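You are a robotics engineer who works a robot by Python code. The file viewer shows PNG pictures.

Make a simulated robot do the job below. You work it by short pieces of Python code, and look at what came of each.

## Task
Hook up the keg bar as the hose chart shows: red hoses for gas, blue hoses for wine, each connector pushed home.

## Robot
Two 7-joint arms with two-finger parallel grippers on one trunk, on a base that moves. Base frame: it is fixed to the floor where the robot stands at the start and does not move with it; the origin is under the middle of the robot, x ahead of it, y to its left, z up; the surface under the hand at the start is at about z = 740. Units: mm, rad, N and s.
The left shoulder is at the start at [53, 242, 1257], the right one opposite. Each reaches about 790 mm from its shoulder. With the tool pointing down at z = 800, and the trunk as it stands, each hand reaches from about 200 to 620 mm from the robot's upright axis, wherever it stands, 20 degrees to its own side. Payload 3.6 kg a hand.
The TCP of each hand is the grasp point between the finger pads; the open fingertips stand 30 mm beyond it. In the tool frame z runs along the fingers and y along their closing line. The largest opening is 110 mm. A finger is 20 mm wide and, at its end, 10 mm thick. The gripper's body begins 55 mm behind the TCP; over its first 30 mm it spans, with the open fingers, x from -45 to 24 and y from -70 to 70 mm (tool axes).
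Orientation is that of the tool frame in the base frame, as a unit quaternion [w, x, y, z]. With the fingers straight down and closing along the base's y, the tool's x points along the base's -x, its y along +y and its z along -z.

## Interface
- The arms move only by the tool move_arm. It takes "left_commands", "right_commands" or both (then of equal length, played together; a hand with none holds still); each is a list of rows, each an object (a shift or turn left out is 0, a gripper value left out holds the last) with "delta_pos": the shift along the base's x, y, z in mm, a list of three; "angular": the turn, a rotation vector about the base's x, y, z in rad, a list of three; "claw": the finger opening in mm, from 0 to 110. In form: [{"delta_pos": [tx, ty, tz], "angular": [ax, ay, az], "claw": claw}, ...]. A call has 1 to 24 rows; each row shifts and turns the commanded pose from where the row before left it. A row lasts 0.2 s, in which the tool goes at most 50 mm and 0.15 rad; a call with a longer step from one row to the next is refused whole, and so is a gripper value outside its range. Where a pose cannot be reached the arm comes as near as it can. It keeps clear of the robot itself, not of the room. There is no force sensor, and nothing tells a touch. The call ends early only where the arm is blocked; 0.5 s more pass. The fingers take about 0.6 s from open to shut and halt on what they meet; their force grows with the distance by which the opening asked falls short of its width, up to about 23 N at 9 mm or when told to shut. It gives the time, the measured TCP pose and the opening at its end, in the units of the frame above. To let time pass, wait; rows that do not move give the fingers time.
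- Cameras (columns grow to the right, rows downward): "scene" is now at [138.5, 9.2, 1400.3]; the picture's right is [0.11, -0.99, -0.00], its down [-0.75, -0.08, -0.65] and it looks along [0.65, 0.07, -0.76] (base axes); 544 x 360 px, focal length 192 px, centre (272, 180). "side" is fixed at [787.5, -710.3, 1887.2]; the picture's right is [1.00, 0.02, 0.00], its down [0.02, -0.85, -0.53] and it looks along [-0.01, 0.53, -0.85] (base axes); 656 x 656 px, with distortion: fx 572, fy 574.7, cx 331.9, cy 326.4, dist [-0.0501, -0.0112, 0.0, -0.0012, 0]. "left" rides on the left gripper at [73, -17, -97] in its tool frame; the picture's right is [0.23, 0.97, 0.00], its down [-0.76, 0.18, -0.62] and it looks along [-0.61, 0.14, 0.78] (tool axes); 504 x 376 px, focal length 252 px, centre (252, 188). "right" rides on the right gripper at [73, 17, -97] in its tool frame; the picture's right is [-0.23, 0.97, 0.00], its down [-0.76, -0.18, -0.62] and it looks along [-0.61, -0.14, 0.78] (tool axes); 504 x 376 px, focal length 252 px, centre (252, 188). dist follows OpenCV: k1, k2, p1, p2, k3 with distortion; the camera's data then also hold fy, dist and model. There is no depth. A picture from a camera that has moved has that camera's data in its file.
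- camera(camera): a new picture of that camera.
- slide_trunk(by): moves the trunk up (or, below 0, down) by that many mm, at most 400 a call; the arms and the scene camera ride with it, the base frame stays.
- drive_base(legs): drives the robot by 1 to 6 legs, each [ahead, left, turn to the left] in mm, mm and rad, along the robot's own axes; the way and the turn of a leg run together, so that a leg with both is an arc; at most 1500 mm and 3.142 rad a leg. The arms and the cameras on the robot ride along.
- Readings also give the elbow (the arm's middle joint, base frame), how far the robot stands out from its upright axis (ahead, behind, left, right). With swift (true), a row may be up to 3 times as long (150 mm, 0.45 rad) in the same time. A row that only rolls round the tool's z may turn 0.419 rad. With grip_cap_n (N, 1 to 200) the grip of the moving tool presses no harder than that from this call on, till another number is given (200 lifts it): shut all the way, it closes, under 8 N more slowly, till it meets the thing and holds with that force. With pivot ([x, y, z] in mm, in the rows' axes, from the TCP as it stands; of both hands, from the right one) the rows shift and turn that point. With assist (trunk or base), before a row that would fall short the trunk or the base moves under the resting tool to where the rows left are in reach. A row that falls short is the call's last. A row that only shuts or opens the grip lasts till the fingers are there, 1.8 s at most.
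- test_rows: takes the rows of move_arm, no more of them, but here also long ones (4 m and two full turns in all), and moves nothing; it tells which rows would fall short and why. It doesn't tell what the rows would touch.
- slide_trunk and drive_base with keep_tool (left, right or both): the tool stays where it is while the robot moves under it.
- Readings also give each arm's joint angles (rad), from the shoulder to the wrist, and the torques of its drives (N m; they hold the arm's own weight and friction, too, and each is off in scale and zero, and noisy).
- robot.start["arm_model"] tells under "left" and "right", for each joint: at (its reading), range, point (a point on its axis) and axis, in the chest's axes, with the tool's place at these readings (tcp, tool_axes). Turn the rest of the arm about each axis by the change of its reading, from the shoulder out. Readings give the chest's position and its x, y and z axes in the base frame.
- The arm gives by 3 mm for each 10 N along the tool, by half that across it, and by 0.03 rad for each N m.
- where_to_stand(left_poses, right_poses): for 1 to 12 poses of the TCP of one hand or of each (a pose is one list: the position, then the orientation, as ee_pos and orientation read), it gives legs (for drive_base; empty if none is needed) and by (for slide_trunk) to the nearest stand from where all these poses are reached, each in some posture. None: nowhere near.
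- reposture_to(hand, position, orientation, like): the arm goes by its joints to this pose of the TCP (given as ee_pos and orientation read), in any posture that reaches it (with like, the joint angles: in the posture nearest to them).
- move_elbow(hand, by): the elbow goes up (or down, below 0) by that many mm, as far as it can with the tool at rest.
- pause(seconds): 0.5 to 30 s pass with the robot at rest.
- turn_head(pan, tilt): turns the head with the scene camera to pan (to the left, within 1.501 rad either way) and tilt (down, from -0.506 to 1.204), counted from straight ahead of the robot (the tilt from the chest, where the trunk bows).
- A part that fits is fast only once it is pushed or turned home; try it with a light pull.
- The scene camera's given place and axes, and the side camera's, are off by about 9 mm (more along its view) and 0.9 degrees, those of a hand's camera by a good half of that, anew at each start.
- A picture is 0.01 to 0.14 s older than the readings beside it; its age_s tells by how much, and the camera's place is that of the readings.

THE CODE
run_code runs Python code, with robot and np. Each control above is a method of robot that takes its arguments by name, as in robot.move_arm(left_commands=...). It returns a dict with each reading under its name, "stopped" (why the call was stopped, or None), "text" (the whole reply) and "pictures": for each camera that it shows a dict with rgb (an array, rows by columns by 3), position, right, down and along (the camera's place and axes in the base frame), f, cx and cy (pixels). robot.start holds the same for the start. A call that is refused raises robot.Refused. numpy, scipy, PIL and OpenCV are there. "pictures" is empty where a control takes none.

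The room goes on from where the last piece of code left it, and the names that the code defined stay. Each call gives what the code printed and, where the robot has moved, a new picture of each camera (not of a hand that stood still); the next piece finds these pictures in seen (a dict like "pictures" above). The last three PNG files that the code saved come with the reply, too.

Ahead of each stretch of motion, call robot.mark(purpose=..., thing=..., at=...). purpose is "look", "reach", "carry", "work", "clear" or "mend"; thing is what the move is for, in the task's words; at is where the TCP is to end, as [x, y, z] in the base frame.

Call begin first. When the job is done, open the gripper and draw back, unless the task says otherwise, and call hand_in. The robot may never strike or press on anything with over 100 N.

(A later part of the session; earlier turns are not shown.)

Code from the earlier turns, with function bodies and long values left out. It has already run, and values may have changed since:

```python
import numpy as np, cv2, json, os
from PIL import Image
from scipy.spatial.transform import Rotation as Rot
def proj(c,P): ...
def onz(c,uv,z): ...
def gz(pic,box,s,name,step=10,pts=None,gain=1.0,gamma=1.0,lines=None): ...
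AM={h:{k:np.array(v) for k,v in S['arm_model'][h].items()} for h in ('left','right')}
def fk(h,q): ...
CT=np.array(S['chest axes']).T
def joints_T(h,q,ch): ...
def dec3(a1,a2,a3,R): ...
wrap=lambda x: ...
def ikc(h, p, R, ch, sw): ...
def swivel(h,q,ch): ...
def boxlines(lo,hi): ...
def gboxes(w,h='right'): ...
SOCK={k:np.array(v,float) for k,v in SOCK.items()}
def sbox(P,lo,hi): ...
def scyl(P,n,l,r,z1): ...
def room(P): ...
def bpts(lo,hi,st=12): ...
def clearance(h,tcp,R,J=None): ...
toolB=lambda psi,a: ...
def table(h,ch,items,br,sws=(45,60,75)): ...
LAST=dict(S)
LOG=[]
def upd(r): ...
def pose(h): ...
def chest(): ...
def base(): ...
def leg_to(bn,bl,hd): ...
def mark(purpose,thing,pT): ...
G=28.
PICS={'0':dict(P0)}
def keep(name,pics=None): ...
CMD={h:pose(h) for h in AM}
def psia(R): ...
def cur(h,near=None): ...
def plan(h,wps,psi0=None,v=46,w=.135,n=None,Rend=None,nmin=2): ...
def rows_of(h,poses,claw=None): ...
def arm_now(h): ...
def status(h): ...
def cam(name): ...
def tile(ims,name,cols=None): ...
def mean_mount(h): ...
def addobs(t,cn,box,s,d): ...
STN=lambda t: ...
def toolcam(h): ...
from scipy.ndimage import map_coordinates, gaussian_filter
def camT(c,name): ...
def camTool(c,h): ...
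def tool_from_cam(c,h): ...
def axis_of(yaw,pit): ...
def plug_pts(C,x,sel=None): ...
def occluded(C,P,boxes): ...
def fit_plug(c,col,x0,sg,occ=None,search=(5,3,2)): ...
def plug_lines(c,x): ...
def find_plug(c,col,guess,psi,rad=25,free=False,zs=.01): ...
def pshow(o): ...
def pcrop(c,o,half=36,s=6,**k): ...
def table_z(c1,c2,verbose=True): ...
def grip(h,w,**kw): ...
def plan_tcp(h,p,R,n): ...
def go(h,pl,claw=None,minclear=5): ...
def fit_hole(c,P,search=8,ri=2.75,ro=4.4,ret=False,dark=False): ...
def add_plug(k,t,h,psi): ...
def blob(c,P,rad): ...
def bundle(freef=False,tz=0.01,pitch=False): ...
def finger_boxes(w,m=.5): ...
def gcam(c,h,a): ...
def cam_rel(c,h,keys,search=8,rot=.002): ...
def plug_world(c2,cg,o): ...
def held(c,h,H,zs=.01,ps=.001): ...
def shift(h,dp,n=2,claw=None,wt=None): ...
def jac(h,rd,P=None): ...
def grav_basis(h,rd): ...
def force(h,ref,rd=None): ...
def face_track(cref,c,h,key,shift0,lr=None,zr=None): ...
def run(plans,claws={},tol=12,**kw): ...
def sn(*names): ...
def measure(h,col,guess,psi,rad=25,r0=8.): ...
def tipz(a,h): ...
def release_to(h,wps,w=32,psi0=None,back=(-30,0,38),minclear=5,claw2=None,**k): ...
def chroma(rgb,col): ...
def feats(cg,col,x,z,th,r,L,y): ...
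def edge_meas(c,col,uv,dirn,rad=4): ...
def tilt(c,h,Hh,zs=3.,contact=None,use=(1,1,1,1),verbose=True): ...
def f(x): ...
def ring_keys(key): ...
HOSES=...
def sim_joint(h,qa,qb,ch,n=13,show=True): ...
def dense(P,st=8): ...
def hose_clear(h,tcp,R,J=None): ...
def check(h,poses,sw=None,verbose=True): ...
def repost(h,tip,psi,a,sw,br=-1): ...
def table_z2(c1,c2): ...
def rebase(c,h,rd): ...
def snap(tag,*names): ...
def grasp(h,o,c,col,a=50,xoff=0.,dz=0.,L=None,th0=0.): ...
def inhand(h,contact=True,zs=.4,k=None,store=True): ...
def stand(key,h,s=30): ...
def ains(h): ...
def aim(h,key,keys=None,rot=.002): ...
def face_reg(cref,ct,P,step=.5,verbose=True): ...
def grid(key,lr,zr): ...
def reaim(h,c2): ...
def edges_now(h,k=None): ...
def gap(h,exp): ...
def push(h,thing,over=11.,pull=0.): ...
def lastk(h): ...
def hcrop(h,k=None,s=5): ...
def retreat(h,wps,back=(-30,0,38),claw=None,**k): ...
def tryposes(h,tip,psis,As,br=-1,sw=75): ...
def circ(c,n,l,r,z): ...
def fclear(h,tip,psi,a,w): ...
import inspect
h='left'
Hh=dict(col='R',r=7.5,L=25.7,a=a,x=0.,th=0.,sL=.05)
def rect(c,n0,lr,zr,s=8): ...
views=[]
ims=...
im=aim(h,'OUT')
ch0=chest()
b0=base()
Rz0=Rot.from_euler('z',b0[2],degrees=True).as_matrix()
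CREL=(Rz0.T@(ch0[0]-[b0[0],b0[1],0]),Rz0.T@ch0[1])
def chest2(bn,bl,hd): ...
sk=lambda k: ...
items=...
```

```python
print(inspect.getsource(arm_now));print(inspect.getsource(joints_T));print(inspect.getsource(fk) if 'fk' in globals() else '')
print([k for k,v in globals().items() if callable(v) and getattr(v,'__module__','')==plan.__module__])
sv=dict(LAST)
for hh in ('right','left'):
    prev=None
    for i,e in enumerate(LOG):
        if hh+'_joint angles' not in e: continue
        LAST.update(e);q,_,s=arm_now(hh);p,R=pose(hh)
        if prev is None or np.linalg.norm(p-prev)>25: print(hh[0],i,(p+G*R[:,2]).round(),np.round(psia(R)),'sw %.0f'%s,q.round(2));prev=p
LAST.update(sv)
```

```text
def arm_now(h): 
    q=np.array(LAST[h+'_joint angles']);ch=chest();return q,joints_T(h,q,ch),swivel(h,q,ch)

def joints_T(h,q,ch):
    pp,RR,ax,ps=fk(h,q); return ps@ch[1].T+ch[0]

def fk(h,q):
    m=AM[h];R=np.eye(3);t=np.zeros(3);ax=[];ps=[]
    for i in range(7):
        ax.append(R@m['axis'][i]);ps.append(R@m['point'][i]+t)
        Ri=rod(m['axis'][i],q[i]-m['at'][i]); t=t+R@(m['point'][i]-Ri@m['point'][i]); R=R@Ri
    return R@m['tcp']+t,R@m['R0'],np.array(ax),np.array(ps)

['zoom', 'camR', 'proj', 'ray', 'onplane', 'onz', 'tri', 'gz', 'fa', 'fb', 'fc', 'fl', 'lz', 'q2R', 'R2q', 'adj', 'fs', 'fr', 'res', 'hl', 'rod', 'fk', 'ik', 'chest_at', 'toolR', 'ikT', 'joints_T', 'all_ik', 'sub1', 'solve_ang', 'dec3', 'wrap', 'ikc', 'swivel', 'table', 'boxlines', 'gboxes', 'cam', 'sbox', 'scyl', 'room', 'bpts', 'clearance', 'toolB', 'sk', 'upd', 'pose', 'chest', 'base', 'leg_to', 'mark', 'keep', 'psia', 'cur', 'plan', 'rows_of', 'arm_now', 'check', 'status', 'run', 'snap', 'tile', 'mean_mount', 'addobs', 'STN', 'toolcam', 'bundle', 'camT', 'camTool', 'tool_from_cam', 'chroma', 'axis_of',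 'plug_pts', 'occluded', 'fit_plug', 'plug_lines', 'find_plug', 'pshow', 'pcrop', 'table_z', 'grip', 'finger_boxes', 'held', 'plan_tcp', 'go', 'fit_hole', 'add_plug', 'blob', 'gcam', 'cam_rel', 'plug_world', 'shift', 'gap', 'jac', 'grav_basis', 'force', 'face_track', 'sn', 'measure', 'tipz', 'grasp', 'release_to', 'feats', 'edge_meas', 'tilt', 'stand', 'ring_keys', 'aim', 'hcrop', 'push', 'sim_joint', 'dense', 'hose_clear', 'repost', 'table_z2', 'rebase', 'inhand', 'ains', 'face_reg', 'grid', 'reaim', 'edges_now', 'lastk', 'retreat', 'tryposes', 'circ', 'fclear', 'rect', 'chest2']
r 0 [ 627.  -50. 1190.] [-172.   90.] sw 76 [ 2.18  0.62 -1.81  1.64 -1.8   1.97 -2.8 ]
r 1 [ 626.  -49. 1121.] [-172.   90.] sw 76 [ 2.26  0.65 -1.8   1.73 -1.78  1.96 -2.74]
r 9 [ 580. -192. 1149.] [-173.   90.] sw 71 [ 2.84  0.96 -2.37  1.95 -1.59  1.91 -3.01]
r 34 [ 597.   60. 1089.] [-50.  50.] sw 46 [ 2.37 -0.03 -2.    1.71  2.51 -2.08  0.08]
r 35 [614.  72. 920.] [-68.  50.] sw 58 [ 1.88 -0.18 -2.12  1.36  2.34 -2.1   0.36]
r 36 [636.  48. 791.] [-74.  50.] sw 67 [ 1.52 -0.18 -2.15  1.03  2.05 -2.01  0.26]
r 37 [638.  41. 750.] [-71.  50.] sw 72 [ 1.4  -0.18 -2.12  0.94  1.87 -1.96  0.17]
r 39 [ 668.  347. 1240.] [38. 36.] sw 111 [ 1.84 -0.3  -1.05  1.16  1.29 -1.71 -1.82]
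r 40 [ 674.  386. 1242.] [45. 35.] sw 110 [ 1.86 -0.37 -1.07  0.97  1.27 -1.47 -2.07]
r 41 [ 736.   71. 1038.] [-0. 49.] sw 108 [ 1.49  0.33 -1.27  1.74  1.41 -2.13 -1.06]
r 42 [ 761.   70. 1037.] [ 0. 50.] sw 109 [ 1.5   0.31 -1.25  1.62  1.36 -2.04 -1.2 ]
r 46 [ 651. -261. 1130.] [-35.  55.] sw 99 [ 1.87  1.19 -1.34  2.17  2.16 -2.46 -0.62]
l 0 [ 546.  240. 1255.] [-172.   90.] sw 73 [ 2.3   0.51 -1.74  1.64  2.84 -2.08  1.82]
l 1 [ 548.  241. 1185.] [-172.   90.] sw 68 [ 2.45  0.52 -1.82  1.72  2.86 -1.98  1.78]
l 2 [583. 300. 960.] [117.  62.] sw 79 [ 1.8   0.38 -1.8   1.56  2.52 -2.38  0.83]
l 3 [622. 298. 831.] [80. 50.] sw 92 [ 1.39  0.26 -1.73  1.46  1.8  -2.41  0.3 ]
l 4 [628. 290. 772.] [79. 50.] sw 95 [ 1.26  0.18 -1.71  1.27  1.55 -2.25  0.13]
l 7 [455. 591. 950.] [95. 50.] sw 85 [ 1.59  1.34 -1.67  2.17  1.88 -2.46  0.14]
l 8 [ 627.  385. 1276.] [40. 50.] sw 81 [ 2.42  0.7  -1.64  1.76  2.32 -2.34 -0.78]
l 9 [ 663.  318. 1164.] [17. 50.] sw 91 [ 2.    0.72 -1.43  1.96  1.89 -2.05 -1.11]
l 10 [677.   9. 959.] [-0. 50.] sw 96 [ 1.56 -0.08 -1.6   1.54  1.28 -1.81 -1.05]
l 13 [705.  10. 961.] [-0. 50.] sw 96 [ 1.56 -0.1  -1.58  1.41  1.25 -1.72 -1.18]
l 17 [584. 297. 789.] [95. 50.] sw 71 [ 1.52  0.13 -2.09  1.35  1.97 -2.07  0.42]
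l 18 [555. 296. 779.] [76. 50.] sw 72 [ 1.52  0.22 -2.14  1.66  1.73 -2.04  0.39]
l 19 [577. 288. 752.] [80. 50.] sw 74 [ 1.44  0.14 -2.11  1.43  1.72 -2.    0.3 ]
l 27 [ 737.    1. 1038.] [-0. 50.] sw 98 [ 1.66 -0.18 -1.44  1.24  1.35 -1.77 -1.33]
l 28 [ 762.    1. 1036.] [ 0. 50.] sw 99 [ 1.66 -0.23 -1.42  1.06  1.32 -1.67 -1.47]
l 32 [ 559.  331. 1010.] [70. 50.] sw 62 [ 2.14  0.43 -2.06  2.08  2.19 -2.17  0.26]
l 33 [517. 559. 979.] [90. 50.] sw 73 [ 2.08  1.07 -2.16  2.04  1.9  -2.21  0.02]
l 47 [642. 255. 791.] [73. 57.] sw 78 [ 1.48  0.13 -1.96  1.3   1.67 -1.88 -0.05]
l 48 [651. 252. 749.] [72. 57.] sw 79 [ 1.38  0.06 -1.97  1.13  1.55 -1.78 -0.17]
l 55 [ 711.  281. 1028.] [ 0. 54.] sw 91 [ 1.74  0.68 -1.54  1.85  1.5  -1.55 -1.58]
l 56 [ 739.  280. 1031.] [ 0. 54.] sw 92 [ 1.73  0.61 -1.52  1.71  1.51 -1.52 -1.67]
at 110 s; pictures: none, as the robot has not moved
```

```python
def jac2(h,q):
    p,R,ax,ps=fk(h,q);return p,R,np.vstack([np.cross(ax,p-ps).T/300,ax.T])
def simq(h,q,poses,ch,k=0.,q0=None,W=None,sub=2):
    m=AM[h];out=[];q=q.copy();W=np.ones(7) if W is None else W
    for p,R in poses:
        pc=ch[1].T@(p-ch[0]);Rc=ch[1].T@R
        for it in range(sub+1):
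            p1,R1,J=jac2(h,q);e=np.r_[(pc-p1)/300,Rot.from_matrix(Rc@R1.T).as_rotvec()]
            Jw=J*W;Jp=W[:,None]*(Jw.T@np.linalg.inv(Jw@Jw.T+1e-5*np.eye(6)));dq=Jp@e
            if k and it==0: dq+=(np.eye(7)-Jp@J)@((q0-q)*k)
            q=q+dq
        out.append(q.copy())
    return np.array(out)
from scipy.spatial.transform import Slerp
sv=dict(LAST);DATA=[]
for hh in ('right','left'):
    prev=None
    for i,e in enumerate(LOG):
        LAST.update(e);q,_,s=arm_now(hh);p,R=pose(hh);ch=chest();b=base()
        if prev is not None and np.linalg.norm(p-prev[2])>20 and np.linalg.norm(ch[0]-prev[5][0])<10 and np.sign(q[5])==np.sign(prev[0][5]): DATA.append((hh,i,prev,(q,s,p,R,ch)))
        prev=(q,s,p,R,i,ch)
LAST.update(sv)
def simdata(k=0,q0=None,W=None):
    o=[]
    for hh,i,A,B in DATA:
        N=int(max(np.linalg.norm(B[2]-A[2])/35,Rot.from_matrix(B[3]@A[3].T).magnitude()/.1))+3;sl=Slerp([0,1],Rot.from_matrix([A[3],B[3]]))
        ps=[(A[2]+(B[2]-A[2])*u,sl(u).as_matrix()) for u in np.linspace(0,1,N)[1:]]
        qs=simq(hh,A[0],ps,B[4],k,q0,W);o.append(swivel(hh,qs[-1],B[4]))
    return np.array(o)
s0=simdata();mid=AM['right']['range'].mean(1);s1=simdata(.02,mid)
for (hh,i,A,B),a_,b_ in zip(DATA,s0,s1): print(hh[0],i,'%.0f -> %.0f  pinv %.0f  mid %.0f'%(A[1],B[1],a_,b_))
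```

```text
r 9 77 -> 71  pinv 86  mid 85
r 35 46 -> 58  pinv 47  mid 49
r 36 58 -> 67  pinv 64  mid 67
r 37 67 -> 72  pinv 69  mid 73
r 39 72 -> 111  pinv 91  mid 100
r 40 111 -> 110  pinv 113  mid 114
r 41 110 -> 108  pinv 106  mid 107
r 42 108 -> 109  pinv 109  mid 109
r 46 109 -> 99  pinv 100  mid 99
l 2 68 -> 79  pinv 79  mid 76
l 3 79 -> 92  pinv 94  mid 88
l 4 92 -> 95  pinv 96  mid 96
l 5 95 -> 96  pinv 96  mid 97
l 7 96 -> 85  pinv 85  mid 85
l 8 85 -> 81  pinv 98  mid 94
l 9 81 -> 91  pinv 92  mid 92
l 10 91 -> 96  pinv 92  mid 94
l 11 96 -> 96  pinv 96  mid 97
l 17 96 -> 71  pinv 84  mid 88
l 18 71 -> 72  pinv 72  mid 74
l 19 72 -> 74  pinv 74  mid 75
l 23 74 -> 74  pinv 74  mid 75
l 27 74 -> 98  pinv 87  mid 95
l 28 98 -> 99  pinv 99  mid 101
l 32 100 -> 62  pinv 69  mid 67
l 33 62 -> 73  pinv 72  mid 72
l 47 73 -> 78  pinv 77  mid 82
l 48 78 -> 79  pinv 79  mid 82
l 55 81 -> 91  pinv 86  mid 94
l 56 91 -> 92  pinv 92  mid 93
at 110 s; pictures: none, as the robot has not moved
```

```python
def chest3(bn,bl,hd,dz):
    s=-dz/70.;Rz=Rot.from_euler('z',hd,degrees=True).as_matrix();p0=np.array([33.9,-1,1258.7])
    rv=Rot.from_matrix(CREL[1]@CT.T).as_rotvec()
    return np.array([bn,bl,0])+Rz@(p0+(CREL[0]-p0)*s),Rz@Rot.from_rotvec(rv*s).as_matrix()@CT
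def armclear(J):
    o=[]
    for P,r in ((np.linspace(J[3],J[5],10),45),(np.linspace(J[1],J[3],10),55)):
        d=room(P);k=min(d,key=lambda k:d[k].min());o.append((round(d[k].min()-r),k))
    return min(o)
def table2(h,ch,items,sws=(60,75,90,105),pr=True):
    for nm,p,psi,a in items:
        R=toolB(psi,a);tcp=np.array(p,float)-G*R[:,2];s=''
        for sw in sws:
            o=[x for x in ikc(h,tcp,R,ch,sw) if np.sign(x[0][5])==-1]
            if o: o=max(o,key=lambda x:x[1]);cl=armclear(joints_T(h,o[0],ch))
            s+=' | '+('m%5.2f %4d %-6s'%(o[1],*cl) if o else ' '*18)
        W=tcp-190*R[:,2];print('%-5s d%3.0f'%(nm,np.linalg.norm(W-ch[0]-ch[1]@AM[h]['point'][1])),s,clearance(h,tcp,R)[0])
items=[('R4',(706,-469,749),-173,57),('R5',(610,-600,749),-183,57),('B4a',(728,-537,749),92-360,57),('tail',(620,-420,749),-80,50),('tail2',(640,-560,749),-90,50)]+[(k,sk(k),0,55) for k in('G3','D','G4','C','W4')]
for st in [(140,-270,35,-70),(140,-320,30,-70),(140,-320,30,-35),(150,-350,35,-35),(150,-350,35,0),(150,-400,45,-35)]:
    ch=chest3(*st);print(st,'shoulder',(ch[0]+ch[1]@AM['right']['point'][1]).round(),(ch[0]+ch[1]@AM['left']['point'][1]).round());table2('right',ch,items)
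```

```text
(140, -270, 35, -70) shoulder [ 338. -428. 1185.] [  60.  -32. 1185.]
R4    d549  | m 0.35   14 panel  | m 0.50   14 panel  | m 0.61   14 panel  | m 0.55    7 chart  (15, 'wrist-panel')
R5    d499  | m 0.55   67 chart  | m 0.65   37 chart  | m 0.71    4 chart  | m 0.46  -24 chart  (33, 'grip-table')
B4a   d521  | m 0.19   64 chart  | m 0.42   38 chart  | m 0.60    9 chart  | m 0.75  -15 chart  (33, 'grip-table')
tail  d400  | m 0.28   48 keg4   | m 0.63   51 keg4   | m 0.45   24 chart  | m 0.09  -20 chart  (29, 'grip-table')
tail2 d405  | m 0.63   50 keg4   | m 0.65   39 chart  | m 0.55  -14 chart  | m 0.33  -45 chart  (29, 'grip-table')
G3    d380  | m 0.36  131 chart  | m 0.54  102 tap4   | m 0.54   92 tap4   | m 0.48   76 chart  (25, 'grip-keg3')
D     d393  | m 0.30  106 tap3   | m 0.60  106 tap3   | m 0.60   99 tap4   | m 0.51   91 tap4   (25, 'grip-man')
G4    d284  | m 0.16  116 chart  | m 0.16  116 chart  | m 0.16  107 chart  | m 0.16   62 chart  (25, 'grip-keg4')
C     d434  | m 0.40  106 tap3   | m 0.69  106 tap3   | m 0.78   94 tap4   | m 0.52   86 tap4   (25, 'grip-man')
W4    d264  | m 0.08  116 chart  | m 0.08  116 chart  | m 0.08  104 chart  | m 0.08   50 chart  (25, 'grip-keg4')
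(140, -320, 30, -70) shoulder [ 324. -495. 1185.] [  81.  -76. 1185.]
R4    d562  | m 0.26   14 panel  | m 0.42   14 panel  | m 0.56   14 panel  | m 0.60   12 chart  (15, 'wrist-panel')
R5    d491  | m 0.51   80 chart  | m 0.61   56 chart  | m 0.67   32 chart  | m 0.53   10 chart  (33, 'grip-table')
B4a   d507  | m 0.24   80 chart  | m 0.49   60 chart  | m 0.68   40 chart  | m 0.82   20 chart  (33, 'grip-table')
tail  d438  | m 0.27   50 keg4   | m 0.56   51 keg4   | m 0.47   27 chart  | m 0.11  -13 chart  (29, 'grip-table')
tail2 d422  | m 0.37   50 keg4   | m 0.73   49 chart  | m 0.50    5 chart  | m 0.22  -39 chart  (29, 'grip-table')
G3    d441  | m 0.45  131 chart  | m 0.69  122 tap4   | m 0.79  109 chart  | m 0.59   75 chart  (25, 'grip-keg3')
D     d449  | m 0.45  106 tap3   | m 0.72  106 tap3   | m 0.84  106 tap3   | m 0.59   99 tap4   (25, 'grip-man')
G4    d333  | m 0.26  116 chart  | m 0.34  116 chart  | m 0.34  108 chart  | m 0.34   66 chart  (25, 'grip-keg4')
C     d493  | m 0.51  106 tap3   | m 0.72  106 tap3   | m 0.74  106 tap3   | m 0.65  105 tap3   (25, 'grip-man')
W4    d306  | m 0.24  116 chart  | m 0.24  116 chart  | m 0.24  107 chart  | m 0.24   60 chart  (25, 'grip-keg4')
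(140, -320, 30, -35) shoulder [ 315. -499. 1221.] [  73.  -81. 1221.]
R4    d587  | m 0.25   14 panel  | m 0.44   14 panel  | m 0.62   14 panel  | m 0.62   14 panel  (15, 'wrist-panel')
R5    d516  | m 0.53   87 chart  | m 0.65   63 chart  | m 0.75   37 chart  | m 0.64   11 chart  (33, 'grip-table')
B4a   d531  | m 0.20   87 chart  | m 0.46   66 chart  | m 0.67   44 chart  | m 0.83   22 chart  (33, 'grip-table')
tail  d468  | m 0.29   52 keg4   | m 0.57   53 keg4   | m 0.60   40 chart  | m 0.34   -3 chart  (29, 'grip-table')
tail2 d453  | m 0.44   50 keg4   | m 0.86   50 keg4   | m 0.63   17 chart  | m 0.42  -29 chart  (29, 'grip-table')
G3    d455  | m 0.42  131 chart  | m 0.66  131 chart  | m 0.77  125 tap4   | m 0.72   95 chart  (25, 'grip-keg3')
D     d457  | m 0.43  106 tap3   | m 0.70  106 tap3   | m 0.90  106 tap3   | m 0.70  106 tap3   (25, 'grip-man')
G4    d349  | m 0.25  116 chart  | m 0.41  116 chart  | m 0.41  116 chart  | m 0.41   84 chart  (25, 'grip-keg4')
C     d501  | m 0.48  106 tap3   | m 0.70  106 tap3   | m 0.72  106 tap3   | m 0.70  106 tap3   (25, 'grip-man')
W4    d322  | m 0.16  116 chart  | m 0.30  116 chart  | m 0.30  116 chart  | m 0.30   77 chart  (25, 'grip-keg4')
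(150, -350, 35, -35) shoulder [ 340. -513. 1221.] [  63. -117. 1221.]
R4    d567  | m 0.30   14 panel  | m 0.48   14 panel  | m 0.63   14 panel  | m 0.73   14 panel  (15, 'wrist-panel')
R5    d493  | m 0.58  102 chart  | m 0.69   77 chart  | m 0.77   51 chart  | m 0.66   24 chart  (33, 'grip-table')
B4a   d508  | m 0.30  101 chart  | m 0.56   80 chart  | m 0.75   58 chart  | m 0.90   34 chart  (33, 'grip-table')
tail  d460  | m 0.28   49 keg4   | m 0.57   50 keg4   | m 0.59   52 chart  | m 0.30   15 chart  (29, 'grip-table')
tail2 d438  | m 0.45   50 keg4   | m 0.80   50 keg4   | m 0.59   31 chart  | m 0.36  -14 chart  (29, 'grip-table')
G3    d452  | m 0.42  131 chart  | m 0.66  117 tap4   | m 0.80  106 tap4   | m 0.65  102 chart  (25, 'grip-keg3')
D     d450  | m 0.42  106 tap3   | m 0.69  106 tap3   | m 0.85  102 tap4   | m 0.62   95 tap4   (25, 'grip-man')
G4    d339  | m 0.24  116 chart  | m 0.37  116 chart  | m 0.37  116 chart  | m 0.37   93 chart  (25, 'grip-keg4')
C     d496  | m 0.47  106 tap3   | m 0.73  106 tap3   | m 0.77  106 tap3   | m 0.70  104 tap4   (25, 'grip-man')
W4    d310  | m 0.14  116 chart  | m 0.25  116 chart  | m 0.25  116 chart  | m 0.25   87 chart  (25, 'grip-keg4')
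(150, -350, 35, 0) shoulder [ 333. -518. 1257.] [  55. -122. 1257.]
R4    d593  | m 0.26   14 panel  | m 0.48   14 panel  | m 0.53   14 panel  | m 0.53   14 panel  (15, 'wrist-panel')
R5    d520  | m 0.59  103 chart  | m 0.72   80 chart  | m 0.83   54 chart  | m 0.77   27 chart  (33, 'grip-table')
B4a   d533  | m 0.23  104 chart  | m 0.51   84 chart  | m 0.72   61 chart  | m 0.89   37 chart  (33, 'grip-table')
tail  d491  | m 0.30   51 keg4   | m 0.59   52 keg4   | m 0.71   54 keg4   | m 0.49   23 chart  (29, 'grip-table')
tail2 d470  | m 0.51   50 keg4   | m 0.93   50 keg4   | m 0.72   41 chart  | m 0.54   -6 chart  (29, 'grip-table')
G3    d468  | m 0.39  131 chart  | m 0.64  131 chart  | m 0.78  121 tap4   | m 0.77  120 chart  (25, 'grip-keg3')
D     d461  | m 0.40  106 tap3   | m 0.68  106 tap3   | m 0.91  106 tap3   | m 0.74  104 tap4   (25, 'grip-man')
G4    d358  | m 0.24  116 chart  | m 0.45  116 chart  | m 0.45  116 chart  | m 0.45  110 chart  (25, 'grip-keg4')
C     d506  | m 0.45  106 tap3   | m 0.70  106 tap3   | m 0.74  106 tap3   | m 0.73  106 tap3   (25, 'grip-man')
W4    d330  | m 0.16  116 chart  | m 0.33  116 chart  | m 0.33  116 chart  | m 0.33  103 chart  (25, 'grip-keg4')
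(150, -400, 45, -35) shoulder [ 366. -528. 1221.] [  24. -186. 1221.]
R4    d547  | m 0.35   14 panel  | m 0.51   14 panel  | m 0.65   14 panel  | m 0.74   14 panel  (15, 'wrist-panel')
R5    d471  | m 0.64  111 chart  | m 0.74   89 chart  | m 0.77   62 chart  | m 0.68   35 chart  (33, 'grip-table')
B4a   d484  | m 0.41  112 chart  | m 0.60   92 chart  | m 0.66   68 chart  | m 0.75   44 chart  (33, 'grip-table')
tail  d454  | m 0.30   44 keg4   | m 0.62   44 keg4   | m 0.58   48 keg4   | m 0.28   31 chart  (29, 'grip-table')
tail2 d424  | m 0.53   50 keg4   | m 0.74   50 keg4   | m 0.56   47 chart  | m 0.30    5 chart  (29, 'grip-table')
G3    d451  | m 0.39  130 tap4   | m 0.65  100 tap4   | m 0.80   88 tap4   | m 0.59   97 tap4   (25, 'grip-keg3')
D     d444  | m 0.36  106 tap3   | m 0.66  106 tap3   | m 0.79   89 tap4   | m 0.54   80 tap4   (25, 'grip-man')
G4    d332  | m 0.19  116 chart  | m 0.34  116 chart  | m 0.34  116 chart  | m 0.34  103 chart  (25, 'grip-keg4')
C     d493  | m 0.43  106 tap3   | m 0.70  106 tap3   | m 0.84   96 tap4   | m 0.63   87 tap4   (25, 'grip-man')
W4    d299  | m 0.20  116 chart  | m 0.21  116 chart  | m 0.21  116 chart  | m 0.21   98 chart  (25, 'grip-keg4')
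at 110 s; pictures: none, as the robot has not moved
```

```python
p=sn('side','scene');cs=camT(p['side'],'side');b=base();print(cs['position'])
tt=np.linspace(0,2*np.pi,60)
ring=lambda r,z,c=b:np.c_[c[0]+r*np.cos(tt),c[1]+r*np.sin(tt),np.full(60,z)]
L=[proj(cs,ring(r,z)) for r,z in((100,742),(130,742),(100,600))]+[proj(cs,np.c_[np.full(20,318),np.linspace(-850,400,20),np.full(20,742)])]
gz(p['side'],(0,100,240,520),3,'a.png',step=20,lines=L)
gz(p['side'],(0,100,240,520),3,'b.png',step=20)
print([ (e['stands out'],np.round(e['robot x, y, heading'],2)) for e in LOG[:2]])
```

```text
[ 624.68 -851.66 1879.82]
[([527.0, 306.0, 436.0, 471.0], array([120.4 ,  87.9 ,   0.34])), ([527.0, 305.0, 442.0, 479.0], array([120.2 ,  87.7 ,   0.34]))]
at 110 s; pictures: a.png, b.png
```

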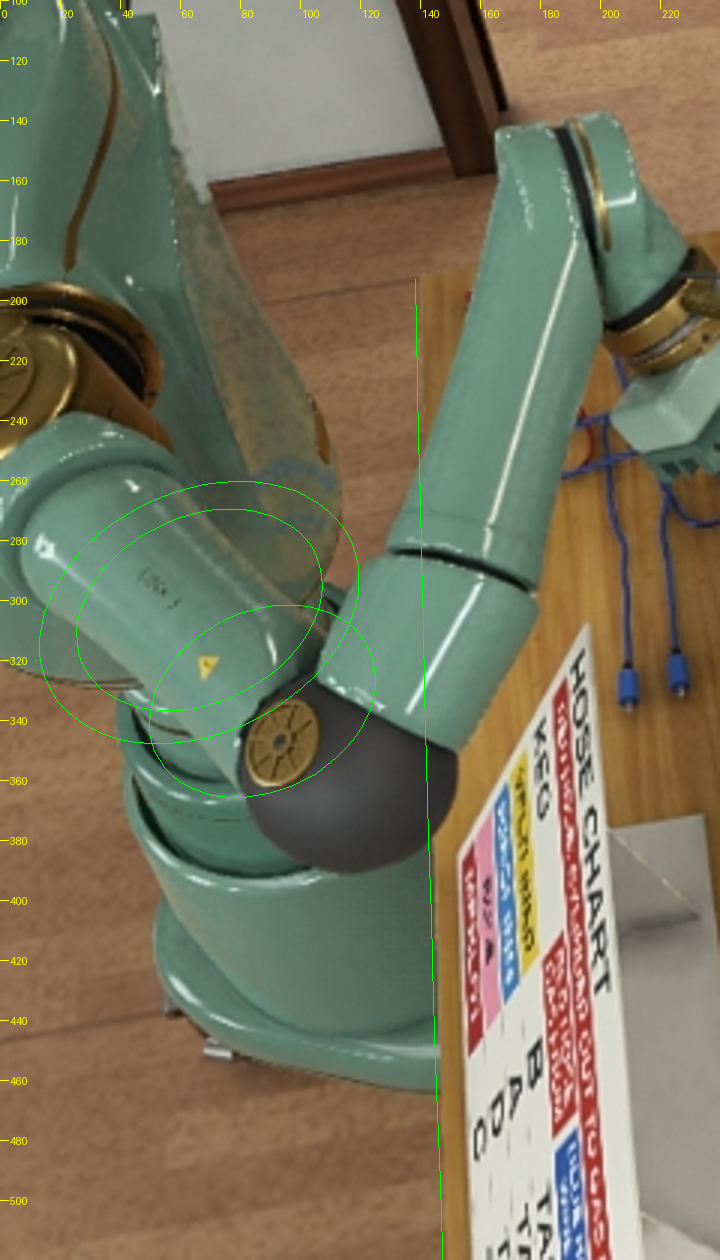

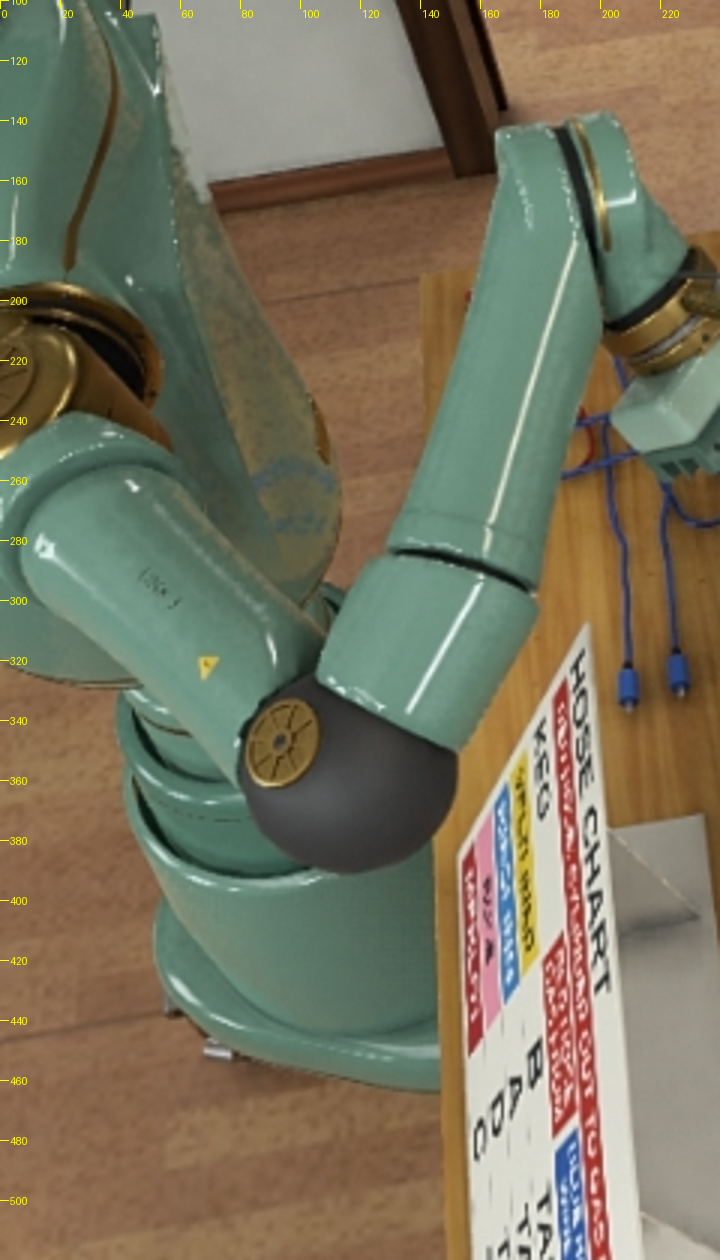

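```python
ims=[]
for kk in ('0','1'):
    cc=camT(PICS[kk]['scene'],'scene') if True else None
    ims.append(gz(PICS[kk]['scene'],(0,0,544,360),1.8,None,step=50,lines=[proj(cc,ring(310,50,(145,-360)))]))
ims[0].save('a.png');ims[1].save('b.png')
cs=camT(p['side'],'side')
gz(PICS['0']['side'],(0,200,400,656),2.2,'c.png',step=50,lines=[proj(cs,ring(310,50,(145,-360))),proj(cs,ring(310,50))])
```

```text
at 110 s; pictures: a.png, b.png, c.png
```

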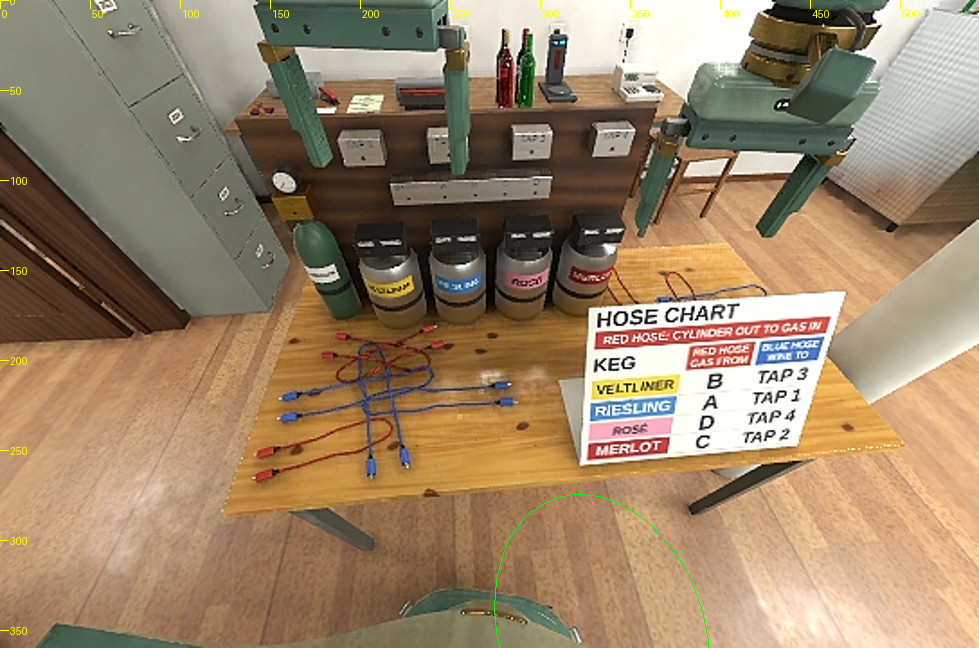

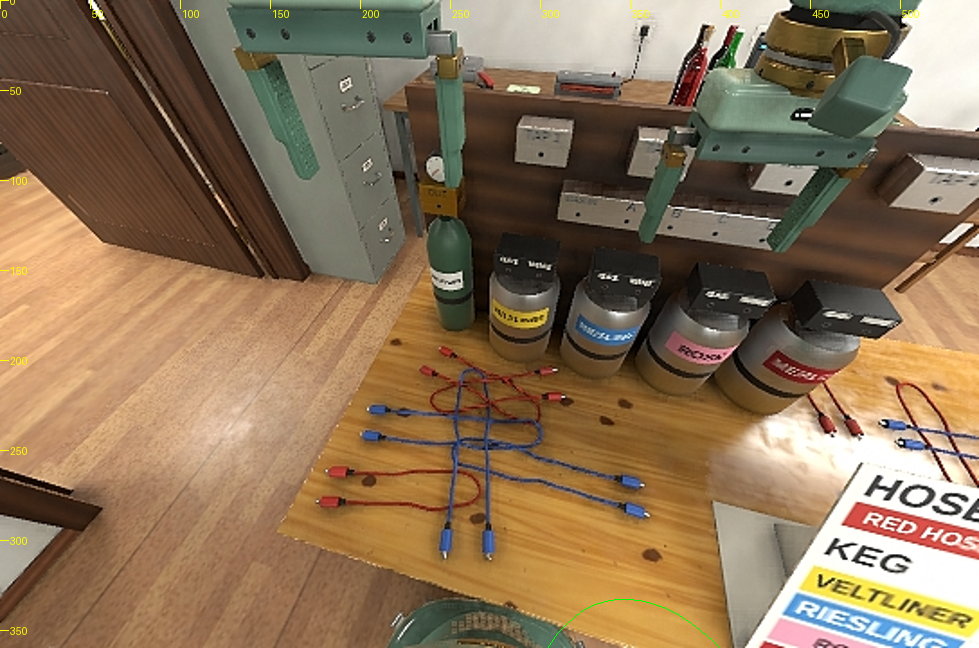

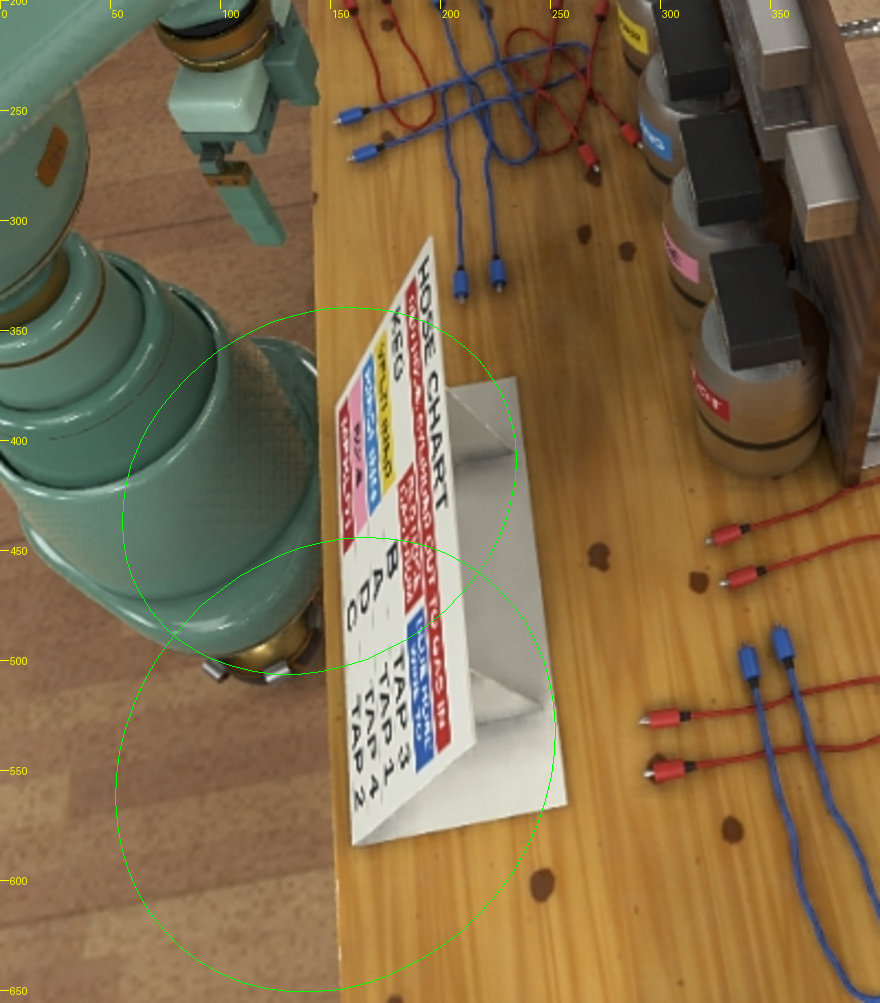

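```python
ST=(142,-390,42);DZ=40
def xf(P,b0,b1):
    R=Rot.from_euler('z',b1[2]-b0[2],degrees=True).as_matrix();return (np.array(P,float)-[b0[0],b0[1],0])@R.T+[b1[0],b1[1],0],R
def sweep(b1,poses,dz=0,n=9):
    b0=base();leg=leg_to(*b1);out=[]
    for u in np.linspace(0,1,n):
        t=leg[2]*u;d=Rot.from_euler('z',np.radians(b0[2])+t/2).apply([leg[0]*u,leg[1]*u,0])*np.sinc(t/2/np.pi);b=np.array([b0[0]+d[0],b0[1]+d[1],b0[2]+np.degrees(t)]);s=''
        for hh,(p_,R_,J) in poses.items():
            p2,Rz=xf(p_+[0,0,dz],b0,b);J2=xf(J+[0,0,dz],b0,b)[0];s+=' | %s %s %s'%((p2+G*(Rz@R_)[:,2]).round(),clearance(hh,p2,Rz@R_,J2)[0],hose_clear(hh,p2,Rz@R_,J2)[0])
        print(b.round(),s)
def predJ(hh,pl,k=.01):
    ch=chest();qs=simq(hh,arm_now(hh)[0],pl,ch,k,mid);return qs,[joints_T(hh,q,ch) for q in qs],[swivel(hh,q,ch) for q in qs]
cs=camT(p['side'],'side');cc=camT(p['scene'],'scene')
HOSES['IN']=np.array([[744,71,1036],[690,75,1015],[640,100,965],[615,150,925],[618,205,930],[650,255,985],[690,278,1022],[720,281,1031]],float)
Pl,psi,a=cur('left',0)
plL=plan('left',[(Pl+[-30,0,38],psi,a),((635,335,1110),25,53),((480,480,1060),70,50)],psi0=psi)
plR=plan('right',[((560,-310,1150),-80,57),((490,-330,1140),-122,57)],n=len(plL))
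check('left',plL);check('right',plR)
qsL,JL,sL=predJ('left',plL);qsR,JR,sR=predJ('right',plR);print(np.round(sL),np.round(sR),qsR[-1].round(2),JR[-1][3].round())
print(leg_to(*ST));sweep(ST,{'left':(*plL[-1],JL[-1]),'right':(*plR[-1],JR[-1])})
```

```text
left 12 rows; clear ((37, 'grip-plugOUT'), 0) hose ((67, 'grip-IN'), 2) | every row is in reach
right 12 rows; clear ((130, 'grip-tap3'), 0) hose ((222, 'grip-A'), 2) | right hand would fall short: row 9, 10, 11, 12 (row 9: joint 1, 3, 5 at its end (1 is at the shoulder); short by 11.0 mm and 0.122 rad; another posture of the arm reaches the last pose; with assist the robot looks for a place from which the rows are in reach)
[92. 92. 90. 87. 85. 82. 80. 78. 76. 76. 75. 76.] [98. 96. 93. 89. 85. 81. 78. 74. 71. 69. 67. 66.] [ 3.08  1.   -2.75  2.11  3.06 -2.59  0.83] [ 335. -417. 1354.]
[-186.2768118045399, -417.85274617957793, 0.602171004548229]
[136.  61.   7.]  | [ 480.  480. 1060.] (239, 'grip-plugOUT') (227, 'grip-IN') | [ 490. -330. 1140.] (158, 'grip-chart') (257, 'grip-A')
[122.   5.  12.]  | [ 433.  449. 1060.] (265, 'grip-plugOUT') (243, 'grip-IN') | [ 504. -358. 1140.] (158, 'grip-chart') (275, 'grip-A')
[112. -51.  16.]  | [ 389.  415. 1060.] (294, 'grip-plugOUT') (261, 'grip-IN') | [ 520. -384. 1140.] (159, 'grip-chart') (294, 'grip-A')
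[ 106. -108.   20.]  | [ 347.  378. 1060.] (325, 'grip-plugOUT') (284, 'grip-IN') | [ 539. -409. 1140.] (161, 'grip-chart') (313, 'grip-A')
[ 105. -165.   25.]  | [ 309.  337. 1060.] (340, 'grip-table') (309, 'grip-IN') | [ 559. -433. 1140.] (157, 'grip-tap4') (333, 'grip-A')
[ 108. -222.   29.]  | [ 273.  294. 1060.] (340, 'grip-table') (334, 'grip-IN') | [ 580. -455. 1140.] (145, 'grip-tap4') (352, 'grip-A')
[ 115. -279.   33.]  | [ 241.  248. 1060.] (342, 'grip-table') (344, 'grip-A') | [ 604. -476. 1140.] (136, 'grip-tap4') (370, 'grip-A')
[ 126. -335.   38.]  | [ 213.  200. 1060.] (346, 'grip-table') (335, 'grip-A') | [ 629. -495. 1140.] (128, 'grip-tap4') (389, 'grip-A')
[ 142. -390.   42.]  | [ 188.  150. 1060.] (351, 'grip-table') (329, 'grip-A') | [ 655. -512. 1140.] (121, 'grip-panel') (406, 'grip-A')
at 110 s; pictures: scene, side
```

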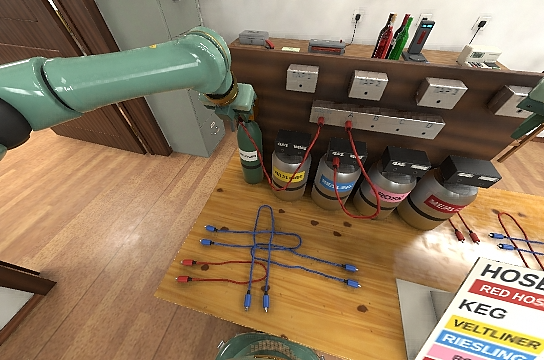

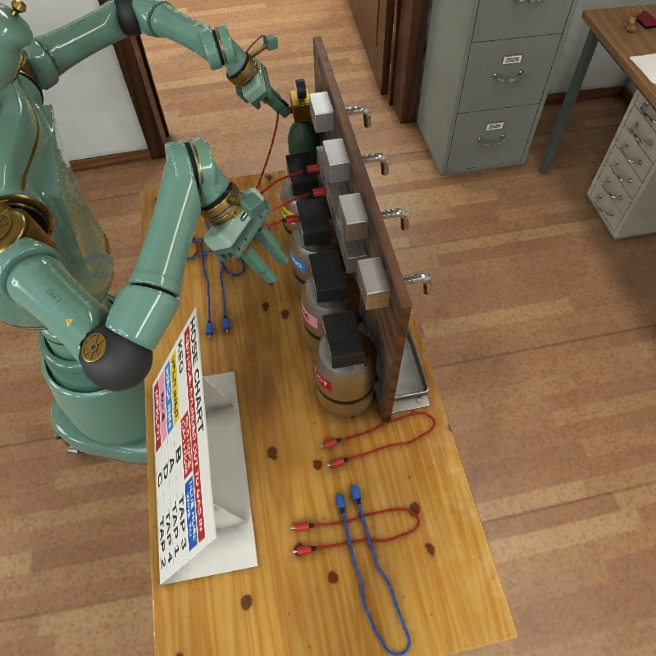

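```python
def simplan(hh,q,pl,ch,k=.01,pr=True):
    qs=simq(hh,q,pl,ch,k,mid);lo,hi=AM[hh]['range'].T;mg=np.minimum(qs-lo,hi-qs);sw=[swivel(hh,q,ch) for q in qs];Js=[joints_T(hh,q,ch) for q in qs]
    ac=[armclear(J) for J in Js];i=np.unravel_index(mg.argmin(),mg.shape)
    if pr: print('sim sw',np.round(sw).astype(int),'margin %.2f row %d joint %d'%(mg.min(),i[0],i[1]+1),'arm',min(ac),'all',min(clearance(hh,p_,R_,J)[0] for (p_,R_),J in zip(pl,Js)),'hose',min(hose_clear(hh,p_,R_,J)[0] for (p_,R_),J in list(zip(pl,Js))[1:]))
    return qs,Js
plR=plan('right',[((570,-330,1135),-55,56),((510,-390,1110),-75,57)],n=len(plL))
check('right',plR);qsR,JR=simplan('right',arm_now('right')[0],plR,chest());print(qsR[-1].round(2),JR[-1][3].round())
sweep(ST,{'right':(*plR[-1],JR[-1])})
sv=CMD['right'];p2,Rz=xf(plR[-1][0]+[0,0,DZ],base(),ST);CMD['right']=(p2,Rz@plR[-1][1]);ch=chest3(*ST,-70+DZ)
for wps in ([((705,-545,1000),-110,57),((700,-490,860),-163,57),((700,-469,790),-173,57)],[((705,-550,930),-100,57),((700,-500,830),-160,57),((700,-469,790),-173,57)]):
    pl=plan('right',wps,psi0=-40);qs,Js=simplan('right',qsR[-1],pl,ch);print(len(pl),qs[-1].round(2))
CMD['right']=sv
```

```text
right 12 rows; clear ((128, 'grip-chart'), 11) hose ((223, 'grip-A'), 2) | right hand would fall short: row 9, 10, 11, 12 (row 9: joint 1, 6 at its end (1 is at the shoulder); short by 11.0 mm and 0.035 rad; another posture of the arm reaches the last pose; with assist the robot looks for a place from which the rows are in reach)
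sim sw [99 99 98 98 98 98 98 98 97 97 96 96] margin -1.02 row 11 joint 1 arm (170, 'chart') all (128, 'grip-chart') hose (215, 'grip-A')
[ 3.98  1.46 -3.45  2.36  2.89 -3.07  0.38] [ 286. -479. 1222.]
[136.  61.   7.]  | [ 510. -390. 1110.] (128, 'grip-chart') (285, 'grip-A')
[122.   5.  12.]  | [ 529. -416. 1110.] (128, 'grip-chart') (305, 'grip-A')
[112. -51.  16.]  | [ 549. -441. 1110.] (129, 'grip-chart') (325, 'grip-A')
[ 106. -108.   20.]  | [ 571. -463. 1110.] (134, 'grip-chart') (345, 'grip-A')
[ 105. -165.   25.]  | [ 595. -485. 1110.] (143, 'grip-chart') (365, 'grip-A')
[ 108. -222.   29.]  | [ 621. -504. 1110.] (156, 'grip-chart') (385, 'grip-A')
[ 115. -279.   33.]  | [ 648. -521. 1110.] (154, 'grip-tap4') (405, 'grip-A')
[ 126. -335.   38.]  | [ 676. -537. 1110.] (146, 'grip-panel') (424, 'grip-A')
[ 142. -390.   42.]  | [ 705. -550. 1110.] (134, 'grip-panel') (443, 'grip-A')
sim sw [95 92 89 85 82 79 77 74 72 70 68 65 63 61 59 56 54 50 47 46] margin -0.54 row 0 joint 1 arm (11, 'panel') all (11, 'fore-panel') hose (399, 'grip-A')
20 [ 1.53  0.95 -2.32  1.13  2.73 -1.47  0.89]
sim sw [95 93 90 84 79 75 71 67 64 62 60 58 57 55 54 52 50 49 49] margin -0.61 row 0 joint 1 arm (13, 'panel') all (13, 'fore-panel') hose (374, 'wrist-A')
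19 [ 1.5   0.97 -2.26  1.13  2.7  -1.5   0.91]
at 110 s; pictures: scene, side
```

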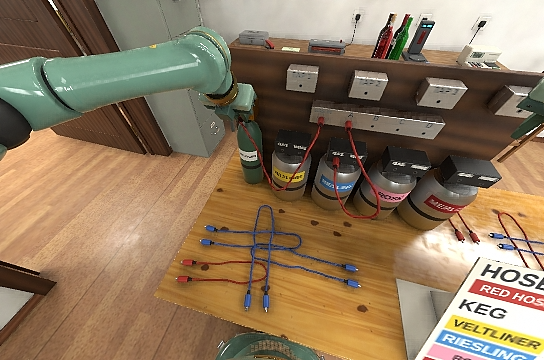

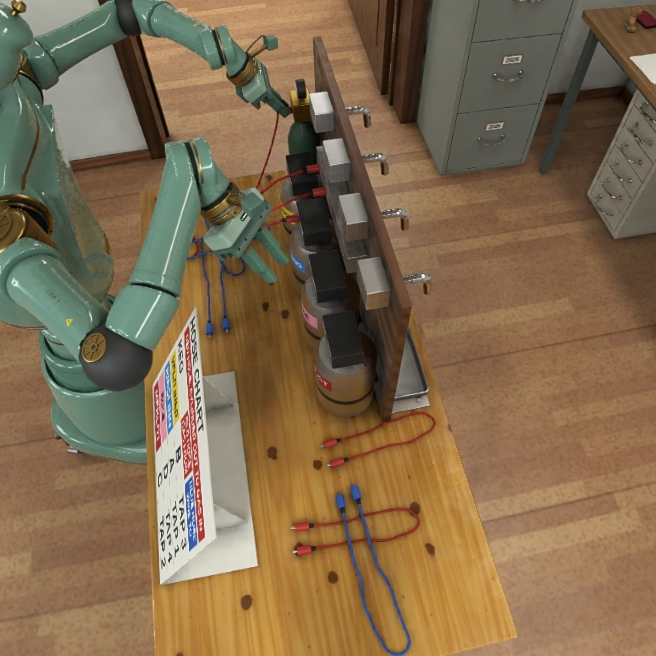

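```python
for wp in ([((600,-440,1040),-50,57)],[((590,-450,1000),-70,57)],[((600,-430,980),-60,57)]):
    plR=plan('right',wp,n=len(plL));print(wp)
    check('right',plR);qsR,JR=simplan('right',arm_now('right')[0],plR,chest());print(qsR[-1].round(2),JR[-1][3].round())
    sweep(ST,{'right':(*plR[-1],JR[-1])},n=5)
    sv=CMD['right'];p2,Rz=xf(plR[-1][0]+[0,0,DZ],base(),ST);CMD['right']=(p2,Rz@plR[-1][1]);ch=chest3(*ST,-70+DZ)
    pl=plan('right',[((730,-540,920),-105,57),((700,-495,830),-162,57),((700,-469,790),-173,57)],psi0=-40);qs,Js=simplan('right',qsR[-1],pl,ch);print(len(pl),qs[-1].round(2))
    CMD['right']=sv
```

```text
[((600, -440, 1040), -50, 57)]
right 12 rows; clear ((88, 'grip-chart'), 11) hose ((217, 'grip-A'), 2) | every row is in reach
sim sw [100 100 100 100 100  99  98  97  96  94  93  92] margin 0.30 row 5 joint 4 arm (164, 'chart') all (88, 'grip-chart') hose (211, 'grip-A')
[ 1.53  1.71 -1.27  2.15  1.7  -1.92 -1.09] [ 268. -483. 1197.]
[136.  61.   7.]  | [ 600. -440. 1040.] (88, 'grip-chart') (300, 'grip-A')
[112. -51.  16.]  | [ 646. -476. 1040.] (111, 'grip-chart') (340, 'grip-A')
[ 105. -165.   25.]  | [ 696. -506. 1040.] (117, 'grip-tap4') (379, 'grip-A')
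[ 115. -279.   33.]  | [ 751. -527. 1040.] (95, 'grip-panel') (416, 'grip-A')
[ 142. -390.   42.]  | [ 808. -540. 1040.] (82, 'grip-panel') (451, 'grip-A')
sim sw [92 91 90 90 89 89 88 87 87 86 85 84 83 82 81 80 79 79 78 77 77 77] margin 0.37 row 8 joint 6 arm (7, 'panel') all (7, 'fore-panel') hose (374, 'wrist-A')
22 [ 1.05  1.04 -1.46  1.13  2.4  -1.81  1.17]
[((590, -450, 1000), -70, 57)]
right 12 rows; clear ((56, 'grip-chart'), 11) hose ((211, 'grip-A'), 2) | every row is in reach
sim sw [99 99 99 98 97 97 95 94 93 91 90 89] margin 0.31 row 4 joint 4 arm (132, 'chart') all (56, 'grip-chart') hose (207, 'grip-A')
[ 1.51  1.61 -1.38  2.09  1.73 -2.09 -0.63] [ 296. -479. 1188.]
[136.  61.   7.]  | [ 590. -450. 1000.] (56, 'grip-chart') (282, 'wrist-A')
[112. -51.  16.]  | [ 637. -488. 1000.] (82, 'grip-chart') (322, 'wrist-A')
[ 105. -165.   25.]  | [ 690. -518. 1000.] (99, 'grip-keg4') (361, 'wrist-A')
[ 115. -279.   33.]  | [ 746. -540. 1000.] (94, 'grip-panel') (400, 'wrist-A')
[ 142. -390.   42.]  | [ 805. -554. 1000.] (77, 'grip-panel') (436, 'wrist-A')
sim sw [89 88 88 87 86 86 85 84 83 82 81 80 80 79 78 77 76 75 75 75] margin 0.42 row 6 joint 6 arm (5, 'panel') all (5, 'fore-panel') hose (378, 'wrist-A')
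20 [ 1.09  1.04 -1.52  1.13  2.42 -1.79  1.16]
[((600, -430, 980), -60, 57)]
right 12 rows; clear ((41, 'grip-chart'), 11) hose ((206, 'grip-A'), 2) | every row is in reach
sim sw [99 99 99 98 97 96 95 93 91 89 88 87] margin 0.29 row 4 joint 4 arm (115, 'chart') all (41, 'grip-chart') hose (204, 'grip-A')
[ 1.42  1.62 -1.36  2.14  1.58 -1.92 -0.8 ] [ 295. -479. 1187.]
[136.  61.   7.]  | [ 600. -430.  980.] (41, 'grip-chart') (264, 'wrist-A')
[112. -51.  16.]  | [ 644. -467.  980.] (74, 'grip-chart') (304, 'wrist-A')
[ 105. -165.   25.]  | [ 693. -496.  980.] (74, 'grip-keg4') (345, 'wrist-A')
[ 115. -279.   33.]  | [ 746. -518.  980.] (84, 'grip-panel') (384, 'wrist-A')
[ 142. -390.   42.]  | [ 802. -532.  980.] (70, 'grip-panel') (422, 'wrist-A')
sim sw [87 87 87 87 87 86 86 85 85 84 83 82 81 80 79 79 78 77 76 76 76] margin 0.41 row 0 joint 4 arm (7, 'panel') all (7, 'fore-panel') hose (373, 'wrist-A')
21 [ 1.07  1.04 -1.5   1.13  2.41 -1.8   1.16]
at 110 s; pictures: scene, side
```

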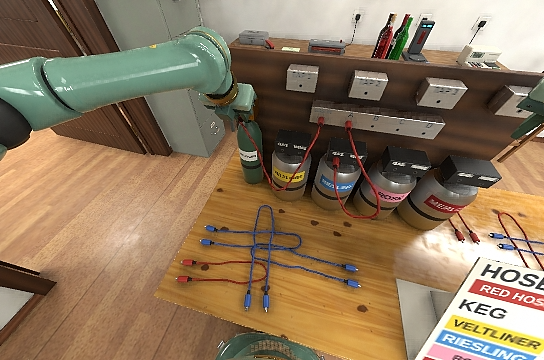

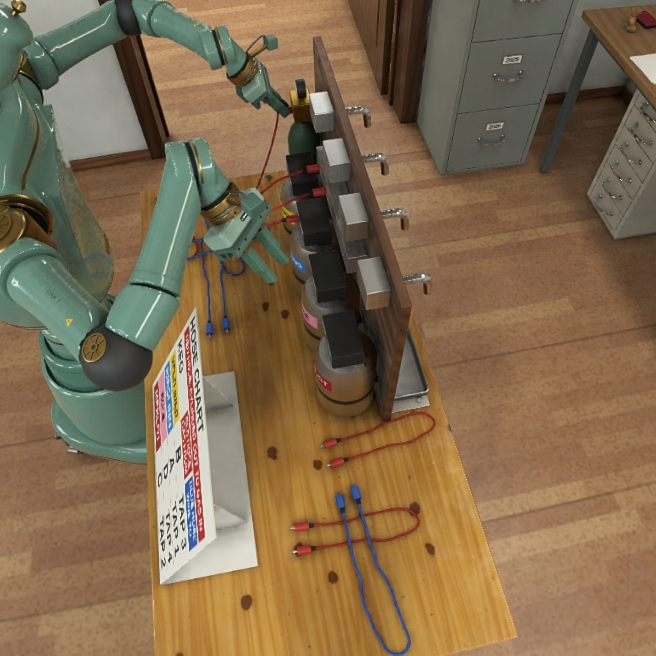

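```python
cc=camT(PICS['0']['scene'],'scene');print('leg',onz(cc,(385,284),0),'pillar foot',onz(cc,(398,262),0),onz(cc,(412,266),0))
plR=plan('right',[((595,-450,1030),-70,57)],n=len(plL))
cl,ok=check('right',plR);assert ok
mark('clear','red hose connector in cylinder OUT',plL[-1][0])
grip('left',32)
run({'left':plL[:3],'right':plR[:3]}) if False else None
run({'left':list(plL),'right':list(plR)});status('left');status('right')
q,J,s=arm_now('right');sweep(ST,{'right':(*CMD['right'],J)},n=5);print(xf(J,base(),ST)[0].round())
p=sn('scene','side')
u=proj(camT(p['scene'],'scene'),SOCK['OUT'])[0];gz(p['scene'],(u[0]-40,u[1]-40,u[0]+160,u[1]+120),5,'a.png',step=20)
```

```text
leg [ 371.96 -795.62    0.  ] pillar foot [ 496.4 -952.8    0. ] [  461.89 -1035.64     0.  ]
right 12 rows; clear ((80, 'grip-chart'), 11) hose ((215, 'grip-A'), 2) | every row is in reach
left tip [ 479.69  477.99 1059.25] psi,a [69.8 50. ] lag [-0.49 -1.95 -0.75] [-0.11 -0.3  -0.24] w 32.0 sw 74 q [ 2.42  1.07 -2.18  2.44  2.15 -2.32  0.03] [(239, 'grip-plugOUT'), (277, 'wrist-plugOUT')]
right tip [ 593.34 -451.66 1029.67] psi,a [-70.2  57.2] lag [-1.58 -1.71 -0.28] [ 0.17  0.03 -0.24] w 31.6 sw 93 q [ 1.63  1.6  -1.39  2.06  1.84 -2.22 -0.61] [(78, 'grip-chart'), (133, 'wrist-chart')]
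[136.  61.   7.]  | [ 595. -450. 1030.] (80, 'grip-chart') (295, 'grip-A')
[112. -51.  16.]  | [ 642. -487. 1030.] (107, 'grip-chart') (336, 'grip-A')
[ 105. -165.   25.]  | [ 695. -517. 1030.] (108, 'grip-tap4') (374, 'wrist-A')
[ 115. -279.   33.]  | [ 751. -538. 1030.] (89, 'grip-panel') (411, 'wrist-A')
[ 142. -390.   42.]  | [ 810. -551. 1030.] (71, 'grip-panel') (446, 'wrist-A')
[[ 313. -472. 1185.]
 [ 358. -523. 1185.]
 [ 419. -594. 1186.]
 [ 583. -741. 1189.]
 [ 643. -666. 1198.]
 [ 714. -484. 1214.]
 [ 739. -501. 1168.]]
at 114 s; pictures: scene, right, left, side, a.png
```

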